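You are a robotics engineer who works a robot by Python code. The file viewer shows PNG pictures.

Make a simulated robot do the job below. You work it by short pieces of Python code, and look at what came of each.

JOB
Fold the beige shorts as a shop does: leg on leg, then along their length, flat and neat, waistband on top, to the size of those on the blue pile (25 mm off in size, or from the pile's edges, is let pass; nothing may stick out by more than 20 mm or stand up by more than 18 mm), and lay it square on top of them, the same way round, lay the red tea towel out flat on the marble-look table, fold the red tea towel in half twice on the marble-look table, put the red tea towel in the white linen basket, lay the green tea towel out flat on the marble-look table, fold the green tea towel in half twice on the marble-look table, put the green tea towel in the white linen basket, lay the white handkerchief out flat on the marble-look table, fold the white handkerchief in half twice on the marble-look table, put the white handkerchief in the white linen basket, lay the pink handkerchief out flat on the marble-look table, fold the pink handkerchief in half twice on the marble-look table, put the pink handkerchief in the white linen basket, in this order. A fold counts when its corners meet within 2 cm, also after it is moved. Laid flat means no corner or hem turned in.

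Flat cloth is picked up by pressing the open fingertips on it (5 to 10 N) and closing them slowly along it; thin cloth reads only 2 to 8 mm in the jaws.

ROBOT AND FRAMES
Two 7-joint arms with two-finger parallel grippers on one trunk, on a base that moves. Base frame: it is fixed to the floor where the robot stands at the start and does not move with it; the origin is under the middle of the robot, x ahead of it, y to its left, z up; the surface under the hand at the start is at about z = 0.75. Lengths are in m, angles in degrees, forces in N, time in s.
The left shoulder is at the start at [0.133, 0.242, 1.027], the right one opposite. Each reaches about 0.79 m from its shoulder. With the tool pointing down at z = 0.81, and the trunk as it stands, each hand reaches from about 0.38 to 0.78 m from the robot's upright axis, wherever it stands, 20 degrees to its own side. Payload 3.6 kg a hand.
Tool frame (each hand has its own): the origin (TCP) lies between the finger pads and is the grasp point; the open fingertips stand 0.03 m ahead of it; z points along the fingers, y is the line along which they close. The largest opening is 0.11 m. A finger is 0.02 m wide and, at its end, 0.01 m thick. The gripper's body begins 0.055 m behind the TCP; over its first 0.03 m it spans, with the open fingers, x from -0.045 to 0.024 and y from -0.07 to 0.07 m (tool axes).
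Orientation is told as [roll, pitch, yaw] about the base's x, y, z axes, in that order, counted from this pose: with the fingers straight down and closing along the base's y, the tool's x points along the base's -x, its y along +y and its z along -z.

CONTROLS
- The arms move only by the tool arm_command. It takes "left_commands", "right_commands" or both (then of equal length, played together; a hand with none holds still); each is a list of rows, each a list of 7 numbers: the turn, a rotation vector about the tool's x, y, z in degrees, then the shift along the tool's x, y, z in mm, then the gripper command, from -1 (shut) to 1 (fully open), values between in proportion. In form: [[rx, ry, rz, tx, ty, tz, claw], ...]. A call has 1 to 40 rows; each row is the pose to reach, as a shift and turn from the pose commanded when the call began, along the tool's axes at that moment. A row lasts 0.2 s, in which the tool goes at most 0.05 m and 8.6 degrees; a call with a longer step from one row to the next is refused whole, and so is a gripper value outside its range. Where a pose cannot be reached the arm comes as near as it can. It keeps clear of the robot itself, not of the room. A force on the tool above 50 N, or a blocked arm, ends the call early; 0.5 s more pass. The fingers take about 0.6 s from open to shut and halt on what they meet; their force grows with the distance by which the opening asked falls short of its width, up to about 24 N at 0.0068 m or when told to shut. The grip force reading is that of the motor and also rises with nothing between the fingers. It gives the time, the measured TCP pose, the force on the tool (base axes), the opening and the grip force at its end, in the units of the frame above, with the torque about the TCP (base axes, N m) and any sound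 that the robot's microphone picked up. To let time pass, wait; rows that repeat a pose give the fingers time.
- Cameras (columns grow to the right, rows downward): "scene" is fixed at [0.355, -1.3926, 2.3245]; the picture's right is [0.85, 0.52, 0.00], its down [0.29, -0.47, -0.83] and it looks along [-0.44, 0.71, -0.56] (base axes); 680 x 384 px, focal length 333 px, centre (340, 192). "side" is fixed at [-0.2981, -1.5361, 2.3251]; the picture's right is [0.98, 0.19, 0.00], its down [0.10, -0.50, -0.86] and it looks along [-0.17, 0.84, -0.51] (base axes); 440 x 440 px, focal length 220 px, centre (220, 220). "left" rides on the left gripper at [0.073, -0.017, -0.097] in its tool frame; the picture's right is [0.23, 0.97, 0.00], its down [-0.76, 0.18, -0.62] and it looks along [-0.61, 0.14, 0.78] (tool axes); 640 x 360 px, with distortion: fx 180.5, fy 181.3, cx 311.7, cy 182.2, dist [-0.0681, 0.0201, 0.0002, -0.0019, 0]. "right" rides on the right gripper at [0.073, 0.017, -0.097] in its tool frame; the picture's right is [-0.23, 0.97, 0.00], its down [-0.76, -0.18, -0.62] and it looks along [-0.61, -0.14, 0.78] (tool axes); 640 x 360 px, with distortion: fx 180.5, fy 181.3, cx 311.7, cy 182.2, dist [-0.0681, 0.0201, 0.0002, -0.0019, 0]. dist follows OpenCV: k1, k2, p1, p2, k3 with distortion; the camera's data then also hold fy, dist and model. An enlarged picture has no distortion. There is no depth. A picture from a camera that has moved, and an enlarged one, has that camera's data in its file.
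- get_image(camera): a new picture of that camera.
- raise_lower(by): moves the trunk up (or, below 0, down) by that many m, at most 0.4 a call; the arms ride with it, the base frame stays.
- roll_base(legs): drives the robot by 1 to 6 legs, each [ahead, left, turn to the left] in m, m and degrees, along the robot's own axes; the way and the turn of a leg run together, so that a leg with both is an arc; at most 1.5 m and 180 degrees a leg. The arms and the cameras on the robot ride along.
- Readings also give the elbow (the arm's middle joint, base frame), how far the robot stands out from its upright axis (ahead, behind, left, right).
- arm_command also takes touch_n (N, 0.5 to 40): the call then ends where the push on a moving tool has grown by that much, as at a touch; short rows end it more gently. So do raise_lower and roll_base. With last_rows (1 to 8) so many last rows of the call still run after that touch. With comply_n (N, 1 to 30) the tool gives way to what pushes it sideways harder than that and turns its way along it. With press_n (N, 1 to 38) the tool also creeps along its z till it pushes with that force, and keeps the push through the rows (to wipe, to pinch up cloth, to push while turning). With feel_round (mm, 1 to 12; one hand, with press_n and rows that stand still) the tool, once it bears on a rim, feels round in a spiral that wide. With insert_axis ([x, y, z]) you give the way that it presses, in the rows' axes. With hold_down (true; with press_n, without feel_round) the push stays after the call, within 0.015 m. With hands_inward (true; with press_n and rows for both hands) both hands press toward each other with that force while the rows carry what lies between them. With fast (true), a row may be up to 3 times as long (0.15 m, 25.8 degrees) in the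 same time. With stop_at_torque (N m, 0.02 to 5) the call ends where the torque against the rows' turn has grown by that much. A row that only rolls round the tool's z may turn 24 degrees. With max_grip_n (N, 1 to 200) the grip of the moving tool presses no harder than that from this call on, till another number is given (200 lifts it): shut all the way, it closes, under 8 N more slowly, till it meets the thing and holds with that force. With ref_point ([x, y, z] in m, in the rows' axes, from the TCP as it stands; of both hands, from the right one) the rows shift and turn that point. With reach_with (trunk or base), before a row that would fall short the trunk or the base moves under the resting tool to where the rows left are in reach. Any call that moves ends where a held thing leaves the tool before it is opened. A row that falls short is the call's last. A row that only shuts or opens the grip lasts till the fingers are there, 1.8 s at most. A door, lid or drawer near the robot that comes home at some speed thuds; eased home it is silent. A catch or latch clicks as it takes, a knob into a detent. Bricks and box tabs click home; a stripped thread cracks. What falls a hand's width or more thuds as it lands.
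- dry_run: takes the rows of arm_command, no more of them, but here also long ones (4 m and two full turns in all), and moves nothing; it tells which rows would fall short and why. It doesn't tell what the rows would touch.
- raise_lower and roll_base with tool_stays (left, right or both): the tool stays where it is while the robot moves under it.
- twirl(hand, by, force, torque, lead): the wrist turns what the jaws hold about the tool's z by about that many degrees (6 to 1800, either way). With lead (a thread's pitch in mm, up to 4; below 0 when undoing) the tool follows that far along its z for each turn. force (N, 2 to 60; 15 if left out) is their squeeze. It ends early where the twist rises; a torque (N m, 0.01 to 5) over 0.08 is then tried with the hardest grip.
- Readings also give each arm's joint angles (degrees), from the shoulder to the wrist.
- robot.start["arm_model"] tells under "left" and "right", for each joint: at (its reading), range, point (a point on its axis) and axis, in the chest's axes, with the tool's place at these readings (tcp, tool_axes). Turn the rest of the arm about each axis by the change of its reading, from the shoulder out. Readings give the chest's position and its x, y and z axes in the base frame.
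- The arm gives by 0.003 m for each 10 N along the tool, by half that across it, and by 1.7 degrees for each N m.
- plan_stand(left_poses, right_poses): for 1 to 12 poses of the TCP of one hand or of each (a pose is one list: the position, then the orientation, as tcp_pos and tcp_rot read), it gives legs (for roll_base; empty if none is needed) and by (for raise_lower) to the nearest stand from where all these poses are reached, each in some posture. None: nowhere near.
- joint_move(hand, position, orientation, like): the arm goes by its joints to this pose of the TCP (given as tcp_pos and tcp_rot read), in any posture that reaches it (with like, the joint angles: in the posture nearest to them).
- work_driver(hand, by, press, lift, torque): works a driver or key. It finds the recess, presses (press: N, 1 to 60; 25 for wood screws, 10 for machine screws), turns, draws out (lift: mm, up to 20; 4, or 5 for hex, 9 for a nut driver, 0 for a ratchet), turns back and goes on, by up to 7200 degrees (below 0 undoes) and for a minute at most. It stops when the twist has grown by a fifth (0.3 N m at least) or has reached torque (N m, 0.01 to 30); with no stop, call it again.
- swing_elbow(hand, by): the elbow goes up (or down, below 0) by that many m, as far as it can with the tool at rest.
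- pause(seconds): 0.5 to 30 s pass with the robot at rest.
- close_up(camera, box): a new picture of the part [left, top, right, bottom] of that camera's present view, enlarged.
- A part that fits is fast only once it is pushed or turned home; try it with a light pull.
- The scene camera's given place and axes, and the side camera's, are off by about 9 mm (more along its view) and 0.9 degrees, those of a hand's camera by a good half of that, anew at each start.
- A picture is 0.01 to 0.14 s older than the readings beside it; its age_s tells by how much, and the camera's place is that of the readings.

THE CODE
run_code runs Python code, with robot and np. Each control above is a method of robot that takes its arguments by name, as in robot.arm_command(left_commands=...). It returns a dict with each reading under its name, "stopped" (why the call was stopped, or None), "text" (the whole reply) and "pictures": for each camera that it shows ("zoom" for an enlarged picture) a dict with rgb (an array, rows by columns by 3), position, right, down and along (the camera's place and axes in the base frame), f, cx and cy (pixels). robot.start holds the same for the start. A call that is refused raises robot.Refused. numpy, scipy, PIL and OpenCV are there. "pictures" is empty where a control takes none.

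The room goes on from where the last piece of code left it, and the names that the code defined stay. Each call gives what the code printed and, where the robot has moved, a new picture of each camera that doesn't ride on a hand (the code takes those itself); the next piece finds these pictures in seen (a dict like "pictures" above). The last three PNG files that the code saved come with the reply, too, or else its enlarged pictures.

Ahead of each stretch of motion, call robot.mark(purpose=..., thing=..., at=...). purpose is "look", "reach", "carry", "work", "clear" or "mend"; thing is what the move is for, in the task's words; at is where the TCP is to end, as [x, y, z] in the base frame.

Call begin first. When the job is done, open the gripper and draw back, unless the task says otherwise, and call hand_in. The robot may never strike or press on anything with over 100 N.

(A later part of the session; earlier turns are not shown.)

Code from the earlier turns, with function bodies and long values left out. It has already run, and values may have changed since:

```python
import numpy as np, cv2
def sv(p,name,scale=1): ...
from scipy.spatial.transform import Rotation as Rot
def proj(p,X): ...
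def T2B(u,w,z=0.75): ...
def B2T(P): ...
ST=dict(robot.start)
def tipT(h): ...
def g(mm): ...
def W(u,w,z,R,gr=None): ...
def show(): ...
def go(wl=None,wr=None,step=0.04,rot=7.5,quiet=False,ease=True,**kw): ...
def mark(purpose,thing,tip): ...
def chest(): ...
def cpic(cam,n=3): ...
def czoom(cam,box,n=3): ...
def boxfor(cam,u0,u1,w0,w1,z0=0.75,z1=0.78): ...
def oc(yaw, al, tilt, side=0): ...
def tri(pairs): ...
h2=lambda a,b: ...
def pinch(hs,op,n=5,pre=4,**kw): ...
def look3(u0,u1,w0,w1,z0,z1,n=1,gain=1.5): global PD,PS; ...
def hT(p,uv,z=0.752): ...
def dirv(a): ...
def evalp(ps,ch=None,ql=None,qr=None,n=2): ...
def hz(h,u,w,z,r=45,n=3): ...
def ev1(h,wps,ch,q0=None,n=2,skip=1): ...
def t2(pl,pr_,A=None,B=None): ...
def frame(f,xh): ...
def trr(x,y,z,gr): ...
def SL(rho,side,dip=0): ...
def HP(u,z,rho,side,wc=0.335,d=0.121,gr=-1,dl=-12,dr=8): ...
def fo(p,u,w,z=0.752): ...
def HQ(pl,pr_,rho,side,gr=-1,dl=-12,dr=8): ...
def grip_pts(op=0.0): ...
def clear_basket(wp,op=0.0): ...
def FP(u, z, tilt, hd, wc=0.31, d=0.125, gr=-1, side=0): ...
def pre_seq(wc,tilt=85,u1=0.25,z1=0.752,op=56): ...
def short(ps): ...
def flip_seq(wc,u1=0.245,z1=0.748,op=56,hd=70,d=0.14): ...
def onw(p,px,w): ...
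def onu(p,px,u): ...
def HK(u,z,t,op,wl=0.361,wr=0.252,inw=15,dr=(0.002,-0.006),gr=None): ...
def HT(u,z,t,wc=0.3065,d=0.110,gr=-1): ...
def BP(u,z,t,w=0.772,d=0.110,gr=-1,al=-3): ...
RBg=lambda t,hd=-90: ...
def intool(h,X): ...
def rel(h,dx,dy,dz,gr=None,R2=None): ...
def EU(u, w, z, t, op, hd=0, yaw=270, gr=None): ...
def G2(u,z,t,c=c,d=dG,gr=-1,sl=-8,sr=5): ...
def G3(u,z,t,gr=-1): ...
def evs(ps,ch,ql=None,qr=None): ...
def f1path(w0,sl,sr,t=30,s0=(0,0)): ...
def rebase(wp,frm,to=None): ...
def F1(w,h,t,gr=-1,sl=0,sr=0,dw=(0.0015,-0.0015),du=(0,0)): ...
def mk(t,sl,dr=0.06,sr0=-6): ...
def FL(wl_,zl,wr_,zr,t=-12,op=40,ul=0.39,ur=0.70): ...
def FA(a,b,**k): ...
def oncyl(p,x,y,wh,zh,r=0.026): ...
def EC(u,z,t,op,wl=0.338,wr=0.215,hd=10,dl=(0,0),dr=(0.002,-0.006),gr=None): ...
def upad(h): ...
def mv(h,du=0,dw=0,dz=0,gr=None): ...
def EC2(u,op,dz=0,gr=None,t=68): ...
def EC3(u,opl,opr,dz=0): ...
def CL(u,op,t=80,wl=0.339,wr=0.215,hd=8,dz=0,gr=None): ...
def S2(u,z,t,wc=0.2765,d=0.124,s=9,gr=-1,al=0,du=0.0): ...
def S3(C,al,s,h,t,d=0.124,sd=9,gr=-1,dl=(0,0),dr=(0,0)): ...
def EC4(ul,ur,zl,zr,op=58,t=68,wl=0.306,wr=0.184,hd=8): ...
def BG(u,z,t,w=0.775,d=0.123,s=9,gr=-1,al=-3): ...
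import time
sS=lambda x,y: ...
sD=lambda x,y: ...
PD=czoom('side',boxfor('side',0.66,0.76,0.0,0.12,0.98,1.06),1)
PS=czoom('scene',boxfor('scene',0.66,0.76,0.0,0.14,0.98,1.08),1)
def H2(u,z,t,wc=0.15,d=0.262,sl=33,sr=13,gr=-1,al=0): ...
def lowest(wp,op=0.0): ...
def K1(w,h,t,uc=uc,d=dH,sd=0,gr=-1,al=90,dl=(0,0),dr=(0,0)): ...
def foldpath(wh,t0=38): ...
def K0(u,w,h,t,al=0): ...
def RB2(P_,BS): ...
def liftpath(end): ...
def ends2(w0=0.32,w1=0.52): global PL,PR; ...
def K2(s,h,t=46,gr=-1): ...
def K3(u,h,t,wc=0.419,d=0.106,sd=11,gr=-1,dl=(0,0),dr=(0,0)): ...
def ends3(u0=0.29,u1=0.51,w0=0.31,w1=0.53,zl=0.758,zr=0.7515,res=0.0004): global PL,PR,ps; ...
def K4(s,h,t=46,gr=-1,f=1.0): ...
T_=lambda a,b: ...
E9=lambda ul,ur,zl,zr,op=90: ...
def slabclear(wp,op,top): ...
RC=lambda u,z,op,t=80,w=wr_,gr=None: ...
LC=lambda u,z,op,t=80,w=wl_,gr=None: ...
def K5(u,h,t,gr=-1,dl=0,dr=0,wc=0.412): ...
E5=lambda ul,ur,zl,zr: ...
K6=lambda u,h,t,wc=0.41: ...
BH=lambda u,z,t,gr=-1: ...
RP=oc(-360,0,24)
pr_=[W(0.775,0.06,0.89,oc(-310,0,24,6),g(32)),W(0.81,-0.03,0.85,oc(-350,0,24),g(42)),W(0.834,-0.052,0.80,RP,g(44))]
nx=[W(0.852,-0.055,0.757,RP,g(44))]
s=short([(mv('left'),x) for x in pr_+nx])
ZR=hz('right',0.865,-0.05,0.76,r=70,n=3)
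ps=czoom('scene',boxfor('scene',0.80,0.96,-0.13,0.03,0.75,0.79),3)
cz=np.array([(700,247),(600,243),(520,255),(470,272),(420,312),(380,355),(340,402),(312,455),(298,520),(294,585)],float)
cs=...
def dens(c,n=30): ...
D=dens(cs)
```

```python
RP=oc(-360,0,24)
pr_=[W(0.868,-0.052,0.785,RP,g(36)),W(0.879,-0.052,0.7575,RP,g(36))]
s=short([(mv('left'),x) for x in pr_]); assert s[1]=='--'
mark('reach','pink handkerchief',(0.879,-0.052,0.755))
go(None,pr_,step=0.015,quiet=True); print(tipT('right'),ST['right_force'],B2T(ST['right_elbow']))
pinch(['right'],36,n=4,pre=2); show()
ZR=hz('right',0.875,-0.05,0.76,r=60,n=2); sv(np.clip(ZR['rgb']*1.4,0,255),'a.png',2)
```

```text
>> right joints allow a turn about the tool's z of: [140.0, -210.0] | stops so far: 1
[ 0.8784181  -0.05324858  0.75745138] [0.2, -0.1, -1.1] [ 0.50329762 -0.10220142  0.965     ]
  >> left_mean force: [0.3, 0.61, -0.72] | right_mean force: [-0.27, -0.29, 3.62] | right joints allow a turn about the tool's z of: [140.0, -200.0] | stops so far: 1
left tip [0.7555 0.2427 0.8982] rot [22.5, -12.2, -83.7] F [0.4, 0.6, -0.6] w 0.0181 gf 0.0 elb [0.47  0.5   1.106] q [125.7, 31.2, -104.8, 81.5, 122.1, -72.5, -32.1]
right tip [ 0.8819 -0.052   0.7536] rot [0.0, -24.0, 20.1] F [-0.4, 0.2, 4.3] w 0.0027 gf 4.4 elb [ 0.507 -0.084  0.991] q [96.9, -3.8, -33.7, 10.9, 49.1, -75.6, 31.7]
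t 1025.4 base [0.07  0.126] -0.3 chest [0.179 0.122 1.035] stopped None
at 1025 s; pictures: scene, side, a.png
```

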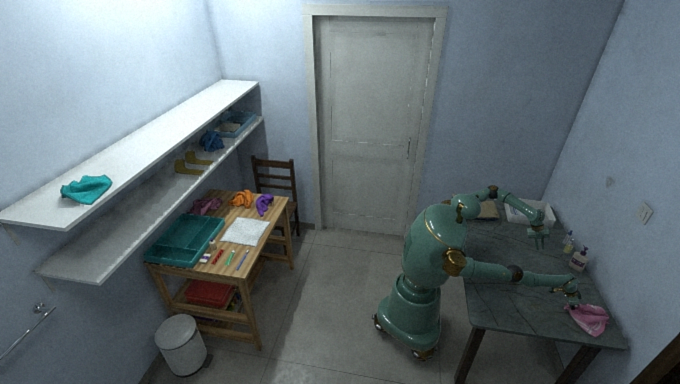

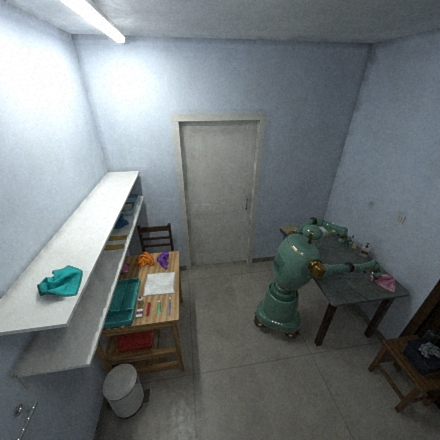

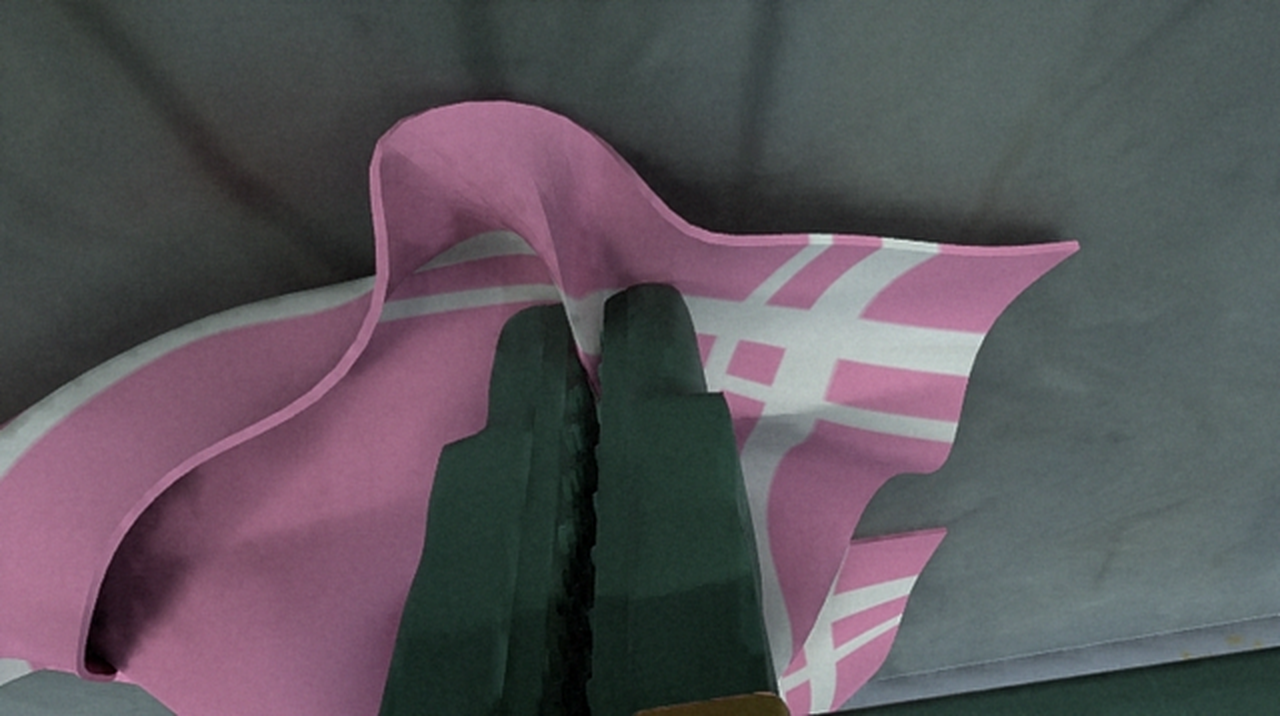

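```python
wr=[W(0.872,-0.05,0.79,RP,-1),W(0.845,-0.035,0.92,oc(-360,3,32),-1),W(0.81,-0.005,1.07,oc(-360,7,40),-1),W(0.78,0.02,1.2,oc(-360,10,45),-1)]
wl=[mv('left',dz=5),W(0.74,0.25,0.93,oc(285,-10,32,-8),g(26)),W(0.715,0.24,0.99,oc(310,-30,50,-3),g(34)),W(0.70,0.20,1.06,oc(335,-45,68),g(40))]
P_=list(zip(wl,wr)); s=short(P_); print(s,evalp(P_)); assert s[1]=='--'
mark('carry','pink handkerchief',(0.78,0.02,1.2))
go(wl,wr,step=0.035)
time.sleep(3)
```

```text
(13, '--', 'every row is in reach')  l e0.000/0 marg [36, 54, 38, 30, 41, 91, 140] minelbz 1.11 r e0.000/0 marg [52, 18, 115, 25, 89, 21, 101] minelbz 0.94 gap 0.319
  >> left joints allow a turn about the tool's z of: [320.0, -150.0] | right joints allow a turn about the tool's z of: [120.0, -240.0] | stops so far: 1
left tip [0.7003 0.2006 1.0602] rot [45.9, -57.3, -75.9] F [1.5, 1.0, -2.0] w 0.0412 gf 0.1 elb [0.401 0.587 1.114] q [132.2, 51.2, -97.4, 114.3, 84.6, -36.5, 20.4]
right tip [0.7817 0.0172 1.1979] rot [0.6, -44.7, 29.3] F [0.0, -0.2, -1.1] w 0.0027 gf 4.7 elb [ 0.498 -0.079  1.106] q [117.4, -6.6, -12.4, 58.8, 72.3, -145.0, 69.1]
t 1029.7 base [0.07  0.126] -0.3 chest [0.18  0.122 1.035] stopped None
at 1030 s; pictures: scene, side
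```

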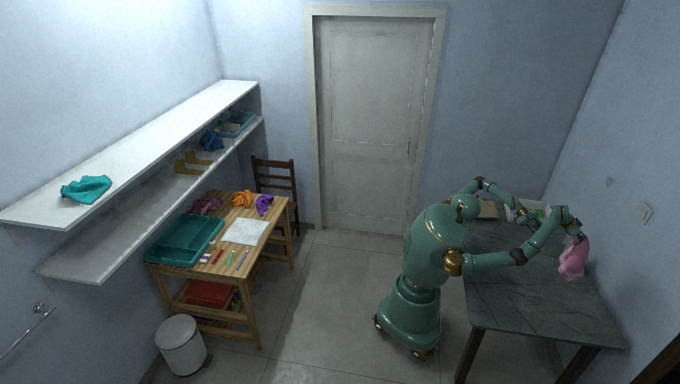

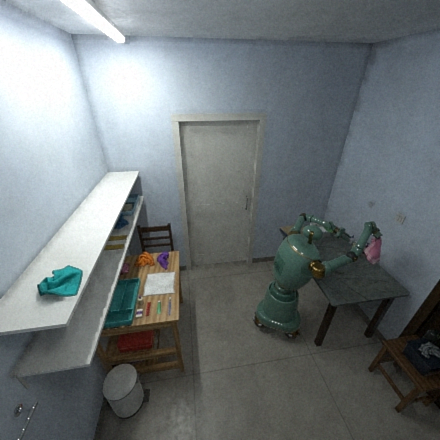

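```python
look3(0.70,0.88,-0.08,0.14,0.85,1.23,n=1,gain=1.4)
PL=cpic('left',1); PR=cpic('right',1); sv(np.clip(np.vstack([PL['rgb'],PR['rgb']])*1.2,0,255),'c.png',1.5)
```

```text
at 1030 s; pictures: a.png, b.png, c.png
```

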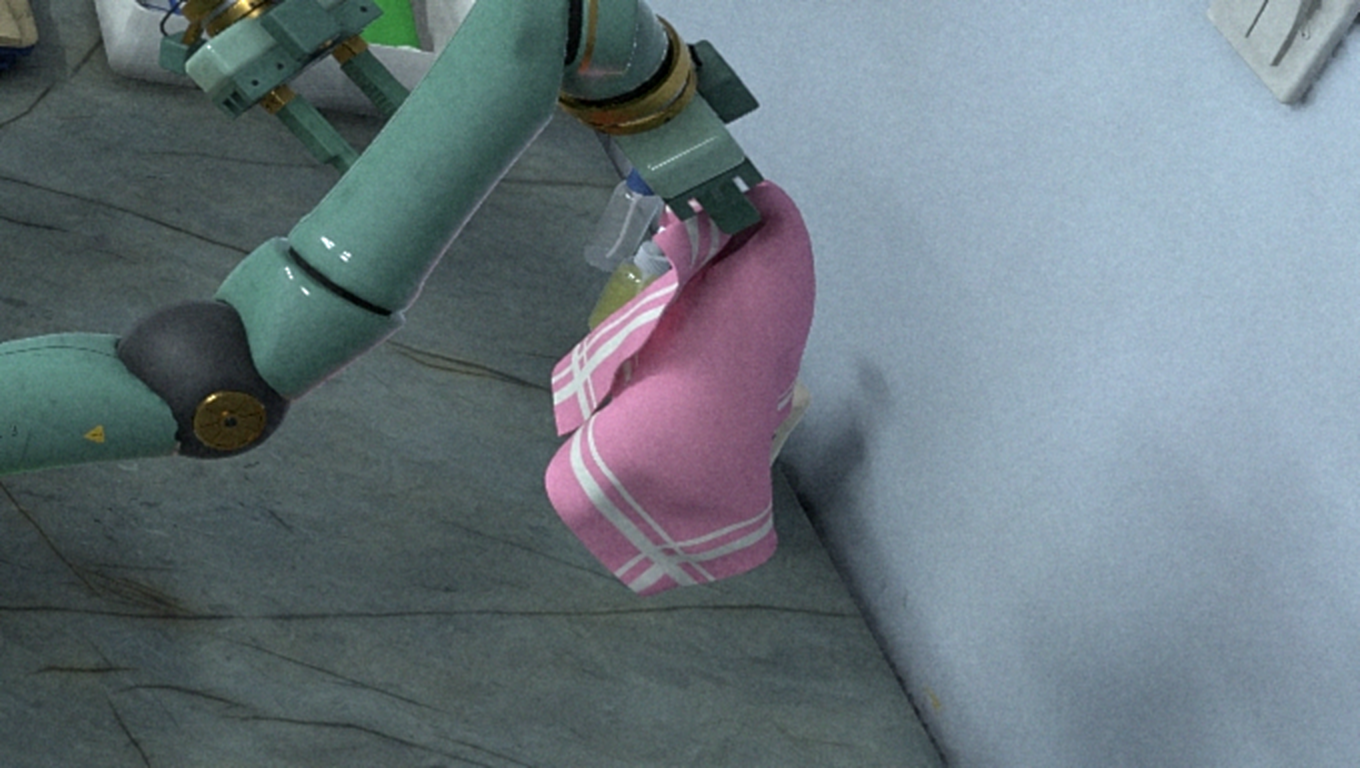

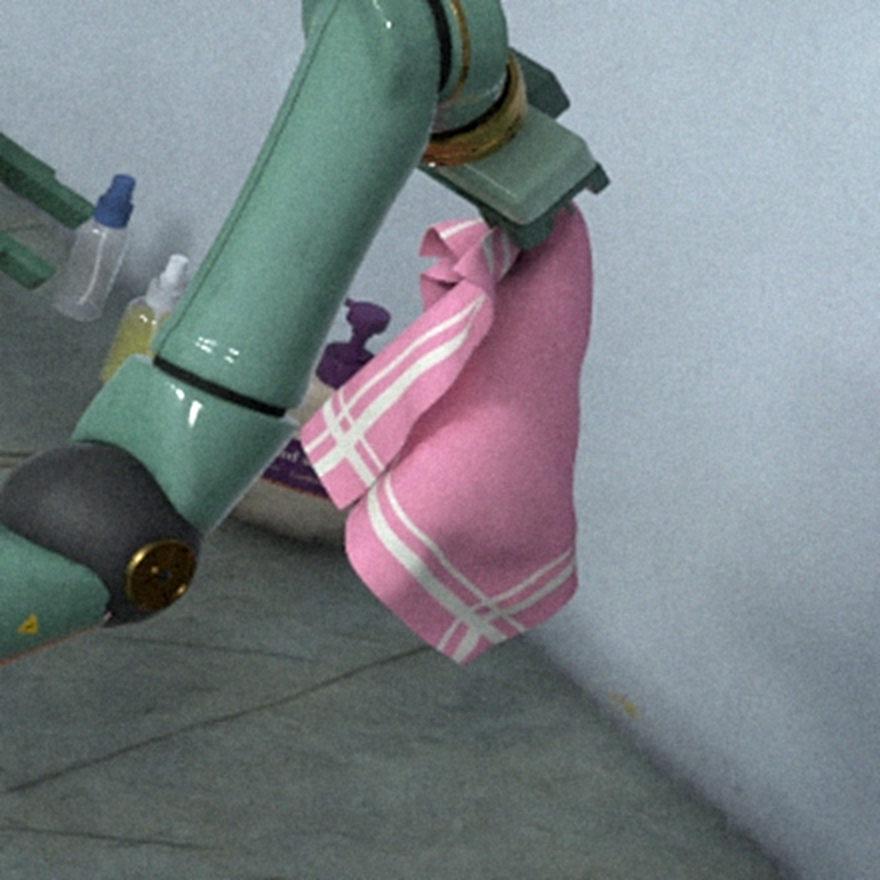

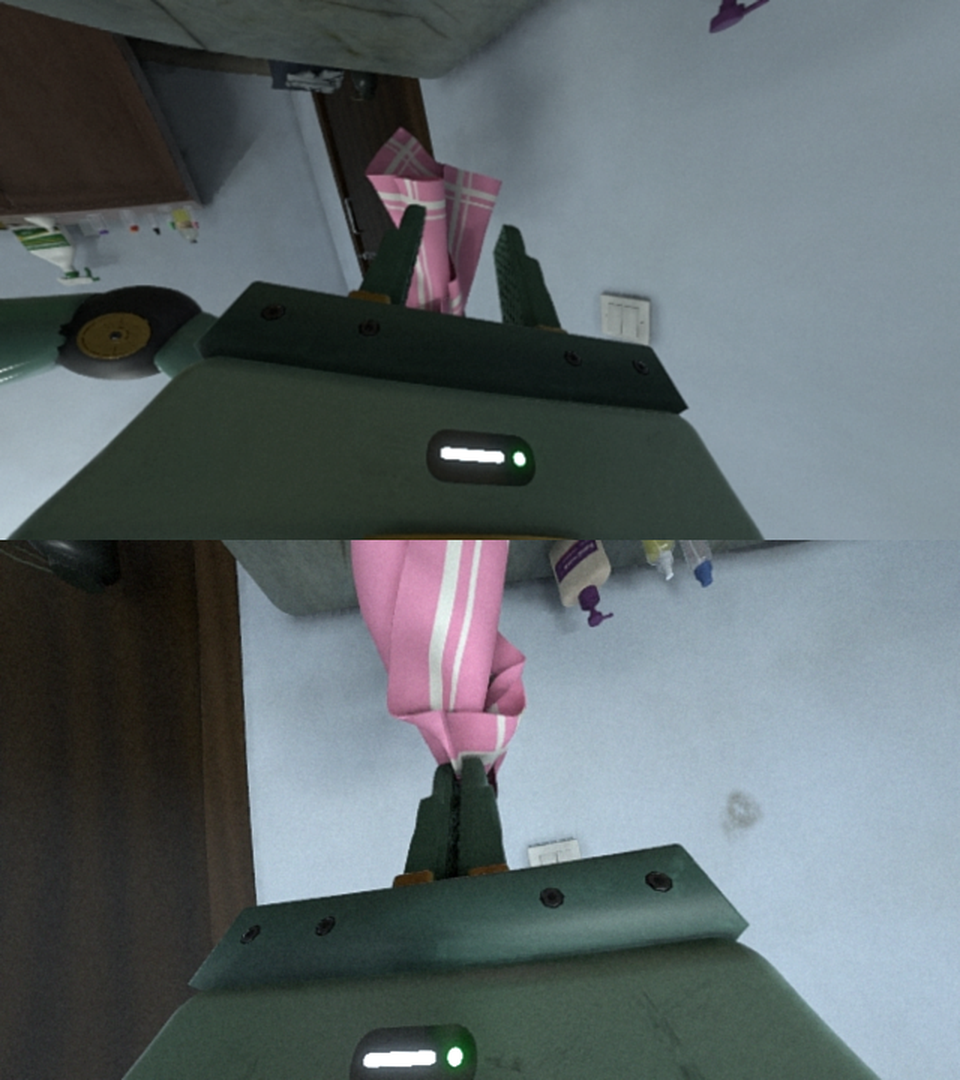

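```python
ZL=czoom('left',[200,70,400,215],3); sv(np.clip(ZL['rgb']*1.7,0,255),'a.png',2)
print('P2',t2((557,435),(341,511),PS,PD),'P4',t2((641,595),(462,664),PS,PD))
for nm,X in (('P2',t2((557,435),(341,511),PS,PD)[0]),('P4',t2((641,595),(462,664),PS,PD)[0])): print(nm,np.round(np.array(proj(ZL,T2B(*X)))*2))
print(B2T(ZL['position']))
```

```text
P2 (array([0.753, 0.016, 1.003]), array([0.4, 0.4])) P4 (array([ 0.8044, -0.0438,  0.9374]), array([0.2, 0.2]))
P2 [440. 239.]
P4 [453.  89.]
[0.60470639 0.31711853 1.03964577]
at 1030 s; pictures: a.png
```

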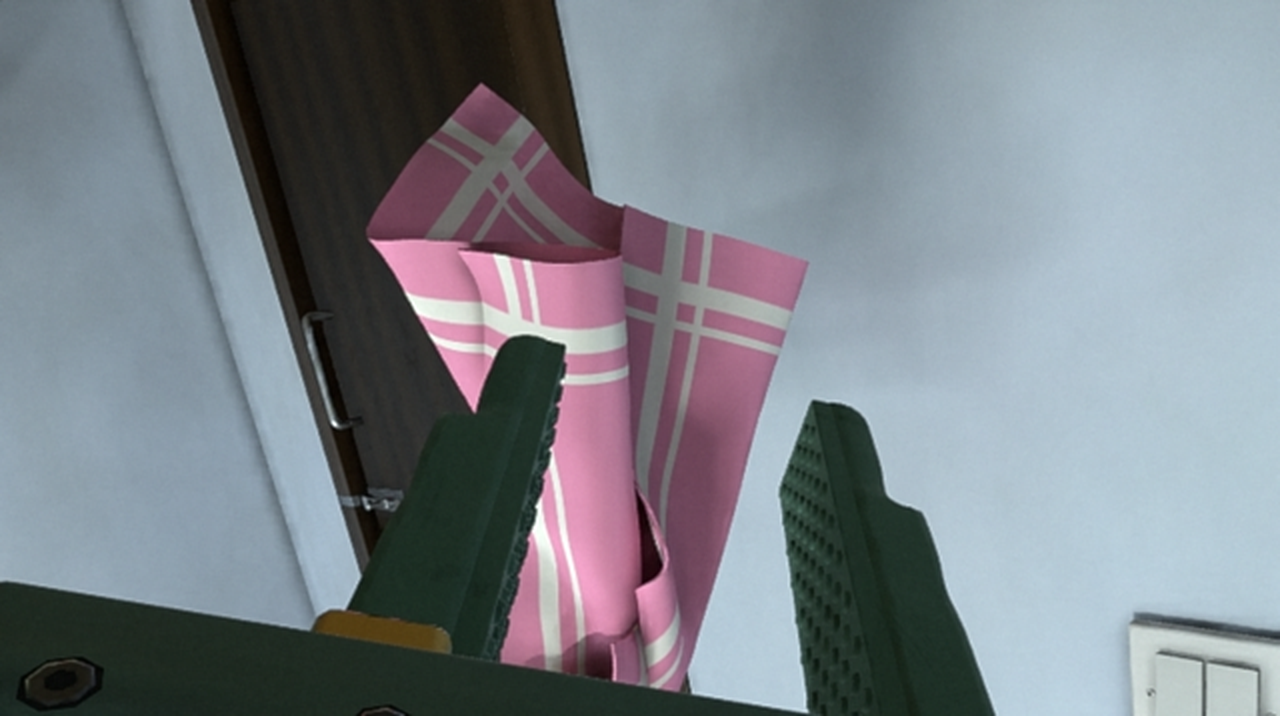

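```python
import inspect, time
show()
look3(0.68,0.90,-0.12,0.22,0.90,1.25,n=3,gain=1.3)
ZL=czoom('left',[200,70,400,215],3); sv(np.clip(ZL['rgb']*1.3,0,255),'c.png',2)
print(PS['rgb'].shape,PD['rgb'].shape,ZL['rgb'].shape)
```

```text
left tip [0.7003 0.2006 1.0602] rot [45.9, -57.3, -75.9] F [1.5, 1.0, -2.0] w 0.0412 gf 0.1 elb [0.401 0.587 1.114] q [132.2, 51.2, -97.4, 114.3, 84.6, -36.5, 20.4]
right tip [0.7817 0.0172 1.1979] rot [0.6, -44.7, 29.3] F [0.0, -0.2, -1.1] w 0.0027 gf 4.7 elb [ 0.498 -0.079  1.106] q [117.4, -6.6, -12.4, 58.8, 72.3, -145.0, 69.1]
t 1029.7 base [0.07  0.126] -0.3 chest [0.18  0.122 1.035] stopped None
(384, 680, 3) (440, 440, 3) (358, 640, 3)
at 1030 s; pictures: a.png, b.png, c.png
```

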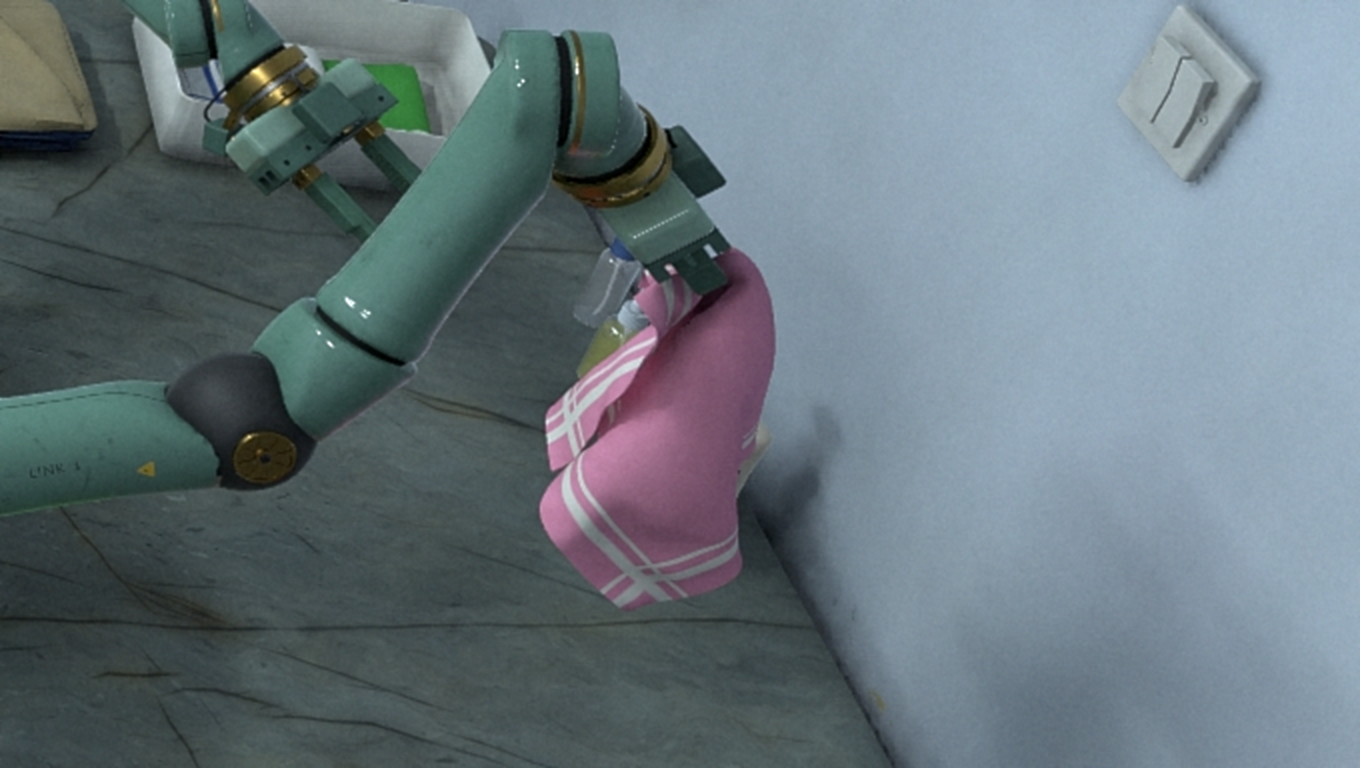

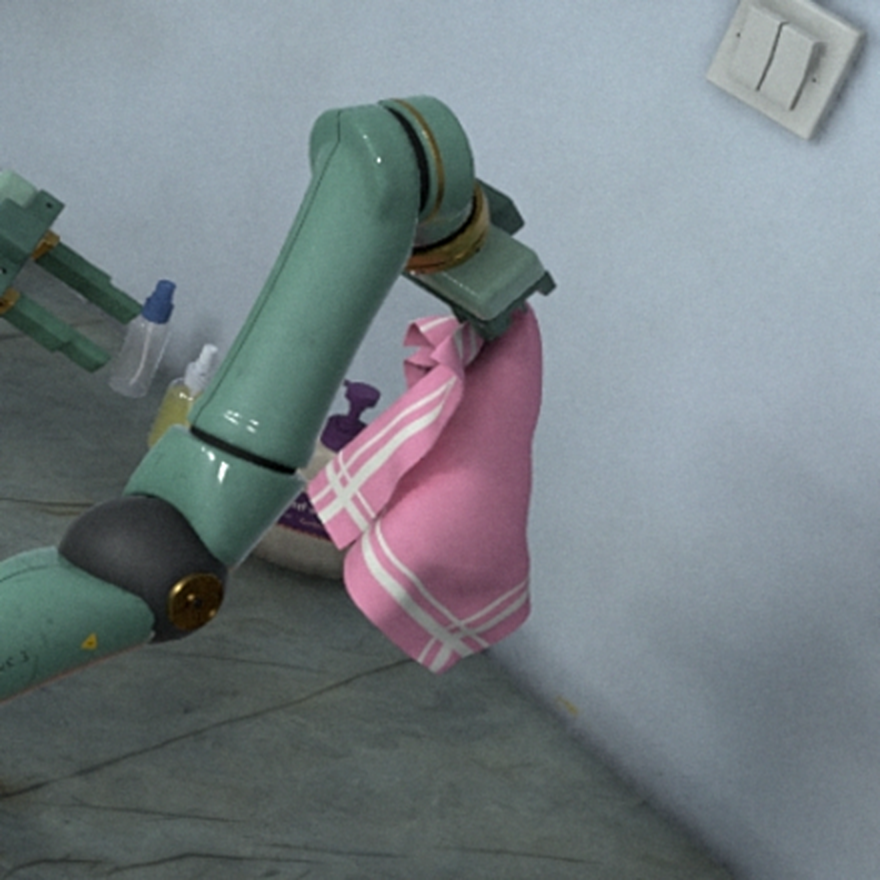

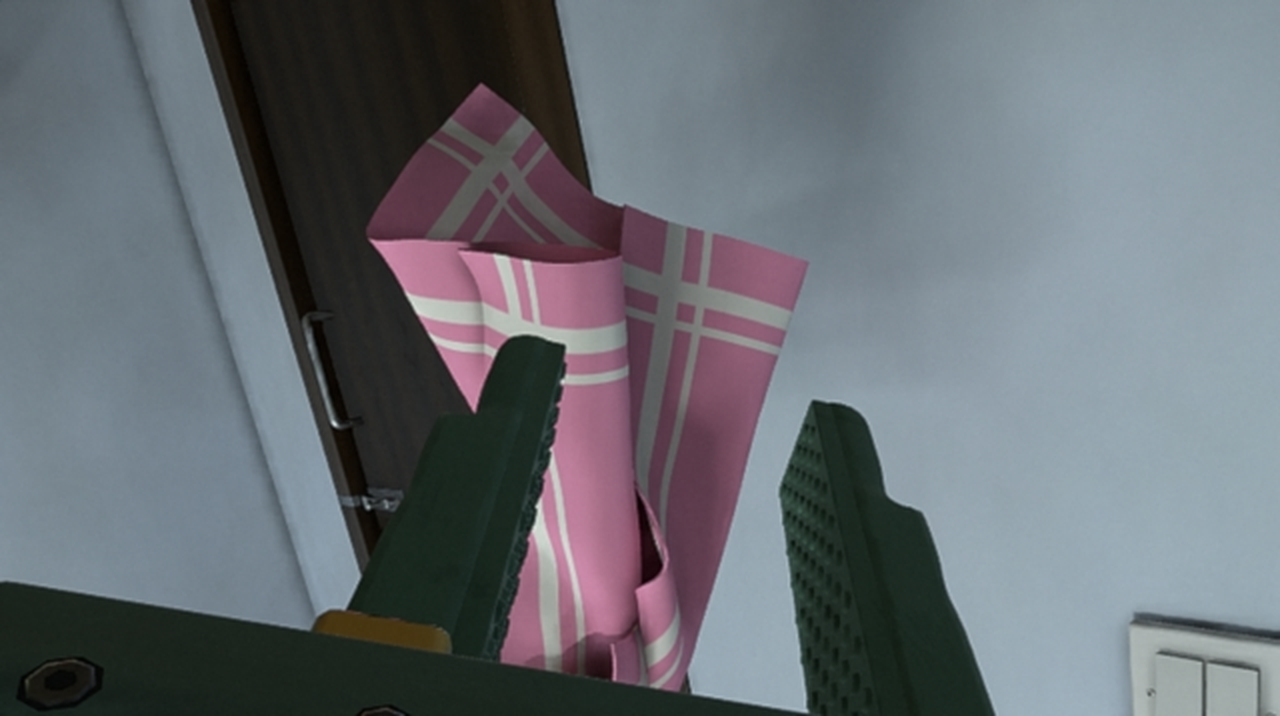

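```python
def T3(zl=None,ps=None,pd=None):
    P_=[]
    if zl is not None:P_.append((ZL,h2(*zl)))
    if ps is not None:P_.append((PS,h2(*ps)))
    if pd is not None:P_.append((PD,h2(*pd)))
    return tri(P_)
print('P2',T3((460,250),(553,471),(340,548)))
print('P2 wide stripe at bottom hem',T3((502,254),(549,443),(322,517)))
print('P2 thin stripe at bottom hem',T3((529,260),(547,431),(314,503)))
print('cross',T3((515,325),(572,412),(343,495)))
print('fold',T3((622,256),(548,410),(305,485)))
print('P4',T3((482,84),(624,609),(436,672)))
print('P4 fold robot side',T3((368,236),(541,512),(344,578)))
print(np.round(B2T(ZL['position']),3))
```

```text
P2 (array([0.756 , 0.0176, 1.0043]), array([4.1, 2.3, 2.2]))
P2 wide stripe at bottom hem (array([0.7588, 0.0418, 1.0099]), array([3.7, 3.3, 1.8]))
P2 thin stripe at bottom hem (array([0.7608, 0.0531, 1.0127]), array([5.2, 4.8, 2.1]))
cross (array([0.7617, 0.0391, 1.0359]), array([0.4, 3.1, 3.5]))
fold (array([0.7738, 0.0793, 1.0119]), array([12.3,  8. ,  4.4]))
P4 (array([ 0.811 , -0.0374,  0.934 ]), array([4.9, 3.2, 1.7]))
P4 fold robot side (array([ 0.7396, -0.0119,  0.9961]), array([0.6, 5.7, 5.8]))
[0.605 0.317 1.04 ]
at 1030 s; pictures: none, as the robot has not moved
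```

```python
ch=chest()
def cand(u,w,z,al,tilt,dl,tl=83,off=0):
    # dl: total turn about vertical
    yaw=-360+(10+dl-al)
    R_=[W((u+0.7817)/2,(w+0.017)/2,(z+1.198)/2,oc((yaw-360)/2,(al+10)/2,(tilt+45)/2),-1),W(u,w,z,oc(yaw,al,tilt),-1)]
    rel_=Rot.from_euler('z',dl,degrees=True).apply([-0.026,0.0,-0.194]); P=np.array([u,w,z])+rel_
    a=-98+dl+180+off
    pre=P+np.r_[-0.03*dirv(a),0.012]
    L_=[W(*((pre+[0.70,0.2,1.06])/2-np.r_[0.04*dirv(a),0]),oc(348,(a-45)/2,75),g(35)),W(*(pre+np.r_[0.05*dirv(a),0]),oc(360,a,tl),g(30))]
    print((u,w,z,al,tilt,dl),'a',a,'yaw',yaw,evs(list(zip(L_,R_)),ch))
for c_ in [(0.74,-0.10,1.17,-50,45,-60),(0.70,-0.15,1.17,-70,40,-80),(0.68,-0.2,1.17,-90,35,-100),(0.68,-0.1,1.15,-60,25,-100),(0.68,0.0,1.15,-40,20,-100),(0.68,0.0,1.15,-40,20,-120),(0.72,0.05,1.17,-30,35,-90),(0.72,0.05,1.17,-30,35,-110)]:
    cand(*c_)
```

```text
(0.74, -0.1, 1.17, -50, 45, -60) a 22 yaw -360  l e0.046@2 marg [48, 1, 55, 32, 99, 38, 40] r e0.000@0 marg [28, 34, 57, 57, 36, 15, 31] gap 0.178
(0.7, -0.15, 1.17, -70, 40, -80) a 2 yaw -360  l e0.032@2 marg [51, 1, 56, 25, 106, 51, 49] r e0.000@2 marg [16, 36, 31, 53, 11, 15, 18] gap 0.216
(0.68, -0.2, 1.17, -90, 35, -100) a -18 yaw -360  l e0.025@2 marg [54, 1, 57, 23, 113, 72, 62] r e0.006@2 marg [14, 37, 19, 47, 1, 14, 9] gap 0.239
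(0.68, -0.1, 1.15, -60, 25, -100) a -18 yaw -390  l e0.000@2 marg [57, 12, 57, 16, 115, 70, 56] r e0.032@1 marg [29, 1, 69, 24, 133, 1, 25] gap 0.181
(0.68, 0.0, 1.15, -40, 20, -100) a -18 yaw -410  l e0.000@0 marg [57, 31, 60, 10, 116, 67, 58] r e0.025@2 marg [24, 1, 6, 1, 88, 1, 1] gap 0.238
(0.68, 0.0, 1.15, -40, 20, -120) a -38 yaw -430  l e0.000@0 marg [59, 40, 63, 14, 117, 103, 83] r e0.025@1 marg [17, 1, 1, 14, 68, 1, 1] gap 0.269
(0.72, 0.05, 1.17, -30, 35, -90) a -8 yaw -410  l e0.000@0 marg [54, 34, 59, 12, 113, 61, 53] r e0.000@2 marg [14, 19, 34, 45, 17, 15, 11] gap 0.253
(0.72, 0.05, 1.17, -30, 35, -110) a -28 yaw -430  l e0.000@0 marg [56, 44, 62, 15, 116, 96, 77] r e0.016@1 marg [24, 1, 61, 2, 39, 1, 2] gap 0.240
at 1030 s; pictures: none, as the robot has not moved
```

```python
PS=czoom('scene',boxfor('scene',0.74,0.86,-0.07,0.03,0.92,1.02),4); PD=czoom('side',boxfor('side',0.74,0.86,-0.07,0.03,0.92,1.02),4)
sv(np.clip(PS['rgb']*1.3,0,255),'a.png',2); sv(np.clip(PD['rgb']*1.3,0,255),'b.png',2)
ZL=czoom('left',[238,78,338,134],4); sv(np.clip(ZL['rgb']*1.5,0,255),'c.png',2)
```

```text
at 1030 s; pictures: a.png, b.png, c.png
```

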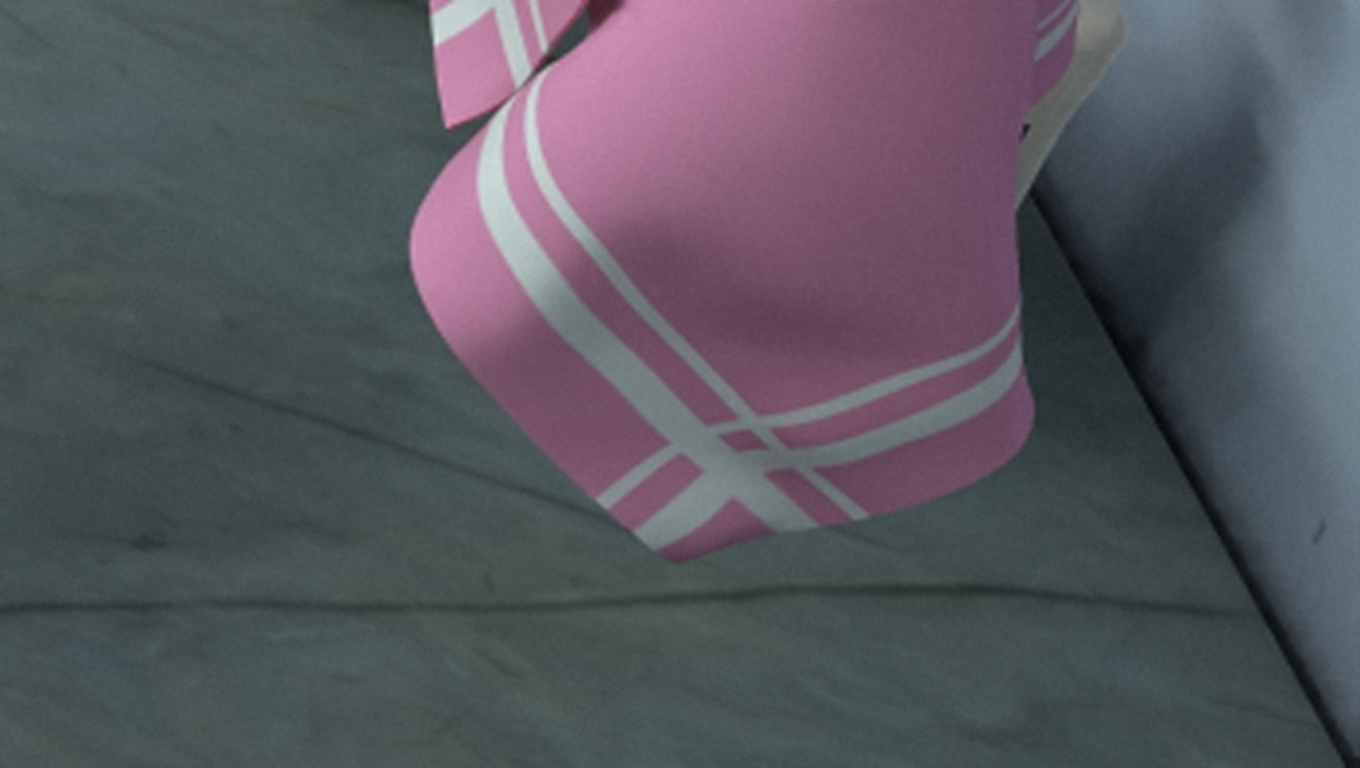

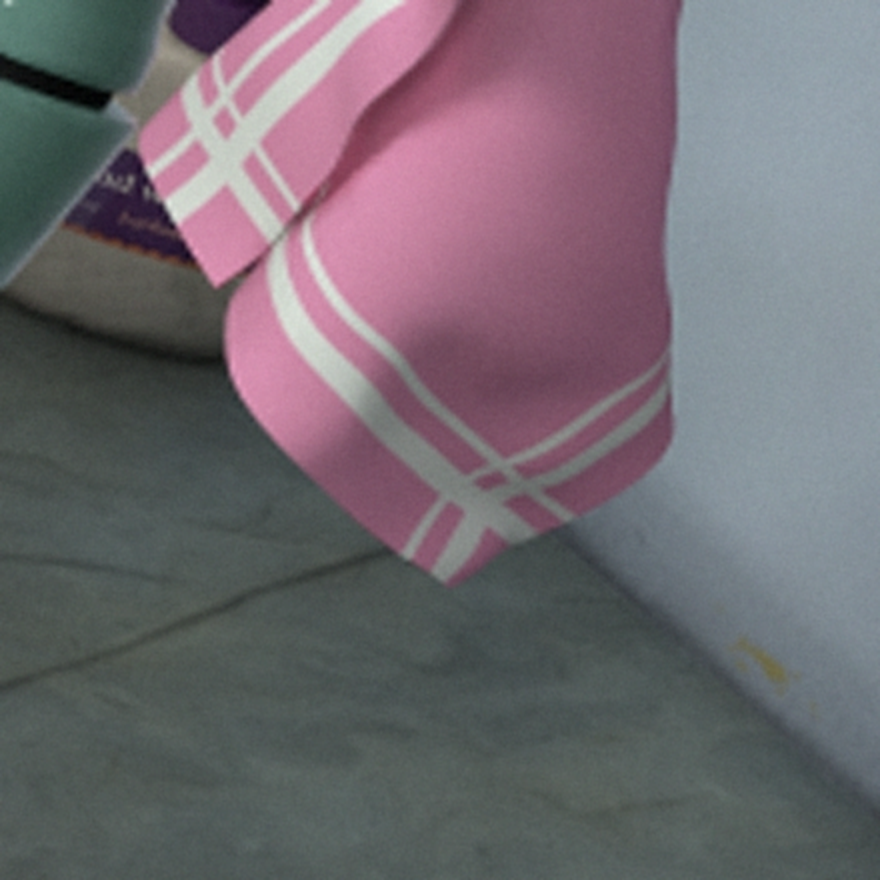

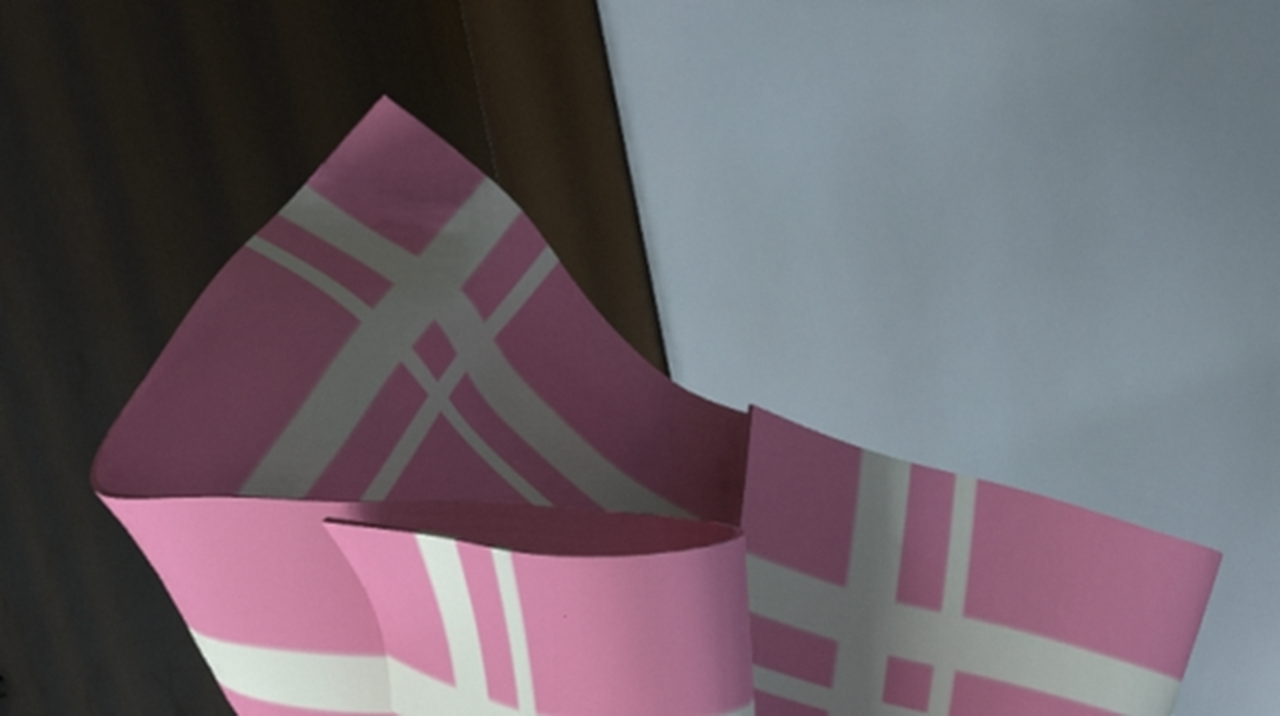

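```python
pts={'nthin':((253,240),(603,503),(410,555)),'nwide':((293,200),(645,540),(440,577)),'cross':((425,290),(722,472),(478,507)),'tcross':((442,397),(755,420),(507,468)),'fwide':((505,195),(797,528),(522,537)),'fthin':((553,253),(858,517),(567,519)),'corner':((384,95),(675,562),None),'fold':((93,480),(412,240),(226,330)),'P2':((325,519),(446,128),(217,288))}
Q={}
for k,v in pts.items():
    Q[k],e=T3(*v); print(k,Q[k],e)
def nrm(v): v=np.array(v,float); return v/np.linalg.norm(v)
hn=nrm(Q['nthin']-Q['corner']); hf=nrm(Q['fthin']-Q['corner']); print(hn,hf,np.degrees(np.arccos(hn@hf)),nrm(np.cross(hn,hf)))
print(nrm(Q['cross']-Q['nwide']),np.linalg.norm(Q['cross']-Q['nwide']),np.linalg.norm(Q['cross']-Q['fwide']),np.linalg.norm(Q['corner']-Q['nwide']),np.linalg.norm(Q['corner']-Q['fwide']))
```

```text
nthin [ 0.7862 -0.0449  0.954 ] [3.9 1.7 2.2]
nwide [ 0.7963 -0.0477  0.9472] [4.1 1.7 2.5]
cross [ 0.8104 -0.0377  0.9629] [5.4 2.7 2.8]
tcross [ 0.8105 -0.0392  0.98  ] [4.8 1.8 3.1]
fwide [ 0.8304 -0.0377  0.9487] [4.8 2.2 2.8]
fthin [ 0.839  -0.0402  0.9572] [5.3 2.3 3.1]
corner [ 0.8121 -0.0386  0.9342] [3.8 3.8]
fold [ 0.7399 -0.008   0.9982] [3.3 6.4 8.4]
P2 [0.7554 0.0171 1.0039] [4.1 1.8 2.3]
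[-0.78001434 -0.18973322  0.5963044 ] [ 0.75927833 -0.04516154  0.64919708] 101.33588429967521 [-0.09815914  0.97822755  0.18285413]
[0.60381148 0.42823509 0.67232909] 0.023351659469939133 0.02452835094334718 0.022393079288030072 0.02336557296536933
at 1030 s; pictures: none, as the robot has not moved
```

```python
ch=chest()
rt0=tipT('right'); off0=np.array([0.812,-0.0415,0.9585])-rt0
def cand(u,w,z,dl,tl,tilt=45):
    Rr=oc(-360,10+dl,tilt)
    P=np.array([u,w,z])+Rot.from_euler('z',dl,degrees=True).apply(off0); a=dl
    ax=np.r_[np.sin(np.radians(tl))*dirv(a),-np.cos(np.radians(tl))]
    pre=P-0.075*ax
    R_=[W((u+rt0[0])/2,(w+rt0[1])/2,(z+rt0[2])/2,oc(-360,10+dl/2,(tilt+45)/2),-1),W(u,w,z,Rr,-1),W(u,w,z,Rr,-1)]
    L_=[W(*((pre+[0.70,0.2,1.06])/2-np.r_[0.03*dirv(a),0]),oc(348,(a-45)/2,(68+tl)/2),g(35)),W(*pre,oc(360,a,tl),g(32)),W(*P,oc(360,a,tl),g(30))]
    print((u,w,z,dl,tl),np.round(P,3),evs(list(zip(L_,R_)),ch)); o=ev1('left',L_,ch); print('   wrist',np.round(B2T(o[-1][3][5]),2))
    return list(zip(L_,R_))
for c_ in [(0.74,0.04,1.28,0,120),(0.74,0.04,1.28,-15,120),(0.74,0.02,1.28,-25,120),(0.74,0.04,1.28,-15,130),(0.72,0.04,1.29,-15,135),(0.72,0.06,1.28,-15,128)]:
    cand(*c_)
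```

```text
(0.74, 0.04, 1.28, 0, 120) [ 0.77  -0.019  1.041]  l e0.000@4 marg [77, 8, 58, 19, 142, 59, 44] r e0.000@2 marg [36, 15, 130, 42, 85, 17, 99] gap 0.246
   left e0.000/0 marg [77, 8, 58, 19, 142, 59, 44] last q [93, -15, -89, 60, -17, -95, 128] elb [0.48 0.25 0.95]
   wrist [ 0.58 -0.02  0.93]
(0.74, 0.04, 1.28, -15, 120) [ 0.754 -0.025  1.041]  l e0.000@2 marg [80, 17, 63, 16, 130, 78, 50] r e0.000@2 marg [30, 14, 113, 34, 81, 16, 88] gap 0.270
   left e0.000/0 marg [80, 17, 63, 16, 130, 78, 50] last q [87, -6, -82, 75, -33, -77, 122] elb [0.49 0.3  0.92]
   wrist [0.57 0.02 0.93]
(0.74, 0.02, 1.28, -25, 120) [ 0.743 -0.046  1.041]  l e0.000@2 marg [82, 18, 67, 16, 121, 93, 51] r e0.000@2 marg [27, 14, 106, 29, 79, 15, 81] gap 0.277
   left e0.000/0 marg [82, 18, 67, 16, 121, 93, 51] last q [84, -5, -77, 77, -42, -63, 121] elb [0.48 0.31 0.91]
   wrist [0.57 0.03 0.93]
(0.74, 0.04, 1.28, -15, 130) [ 0.754 -0.025  1.041]  l e0.000@2 marg [85, 14, 64, 18, 111, 81, 38] r e0.000@2 marg [30, 14, 113, 34, 81, 16, 88] gap 0.279
   left e0.000/0 marg [85, 14, 64, 18, 111, 81, 38] last q [85, -9, -82, 65, -49, -77, 134] elb [0.48 0.29 0.91]
   wrist [0.59 0.02 0.9 ]
(0.72, 0.04, 1.29, -15, 135) [ 0.734 -0.025  1.051]  l e0.000@2 marg [86, 14, 63, 17, 106, 78, 36] r e0.000@0 marg [30, 16, 113, 39, 72, 14, 79] gap 0.291
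   left e0.000/0 marg [86, 14, 63, 17, 106, 78, 36] last q [84, -9, -82, 66, -54, -80, 136] elb [0.48 0.28 0.91]
   wrist [0.58 0.02 0.9 ]
(0.72, 0.06, 1.28, -15, 128) [ 0.734 -0.005  1.041]  l e0.000@0 marg [86, 20, 63, 14, 115, 79, 46] r e0.000@0 marg [30, 14, 110, 40, 71, 14, 78] gap 0.289
   left e0.000/0 marg [86, 20, 63, 14, 115, 79, 46] last q [82, -3, -80, 78, -46, -78, 126] elb [0.48 0.32 0.9 ]
   wrist [0.57 0.04 0.91]
at 1030 s; pictures: none, as the robot has not moved
```

```python
dl=-15; tl=132
Pg=np.array([0.74,0.04,1.28])+Rot.from_euler('z',dl,degrees=True).apply(off0)
ax=np.r_[np.sin(np.radians(tl))*dirv(dl),-np.cos(np.radians(tl))]; pre=Pg-0.07*ax
R_=[W(0.758,0.03,1.248,oc(-360,1,45),-1),W(0.74,0.04,1.28,oc(-360,10+dl,45),-1)]
L_=[W(0.665,0.09,1.01,oc(349,-29,102),g(38)),W(*pre,oc(360,dl,tl),g(36))]
ps=list(zip(L_,R_)); s=short(ps); print(s[:2],evalp(ps),np.round(pre,3))
if s[1]=='--':
    mark('reach','pink handkerchief',Pg)
    go(L_,R_,step=0.025,rot=6)
    robot.pause(seconds=0.8)
    look3(0.66,0.84,-0.10,0.12,0.98,1.20,n=3,gain=1.3)
    ZL=czoom('left',[220,90,420,202],3); sv(np.clip(ZL['rgb']*1.3,0,255),'c.png',2)
else: print(s[2])
```

```text
(11, '--')  l e0.000/0 marg [72, 18, 65, 17, 107, 82, 39] minelbz 0.86 r e0.000/0 marg [31, 14, 116, 34, 83, 17, 88] minelbz 1.13 gap 0.285 [ 0.704 -0.011  0.994]
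  >> left joints allow a turn about the tool's z of: [360.0, -40.0] | right joints allow a turn about the tool's z of: [100.0, -250.0] | stops so far: 1
left tip [ 0.7038 -0.0114  0.9927] rot [-179.8, -47.6, -175.1] F [2.3, -0.6, -5.5] w 0.0351 gf 0.1 elb [0.455 0.305 0.858] q [73.8, -5.4, -81.0, 73.7, -59.1, -81.3, 133.0]
right tip [0.7396 0.0404 1.28  ] rot [-0.4, -45.2, 15.8] F [0.0, -0.2, -1.4] w 0.0027 gf 4.2 elb [ 0.45  -0.041  1.197] q [136.6, -13.4, -14.8, 37.6, 66.2, -145.9, 81.1]
t 1033.4 base [0.07  0.126] -0.3 chest [0.18  0.122 1.035] stopped None
at 1035 s; pictures: scene, side, a.png, b.png, c.png
```

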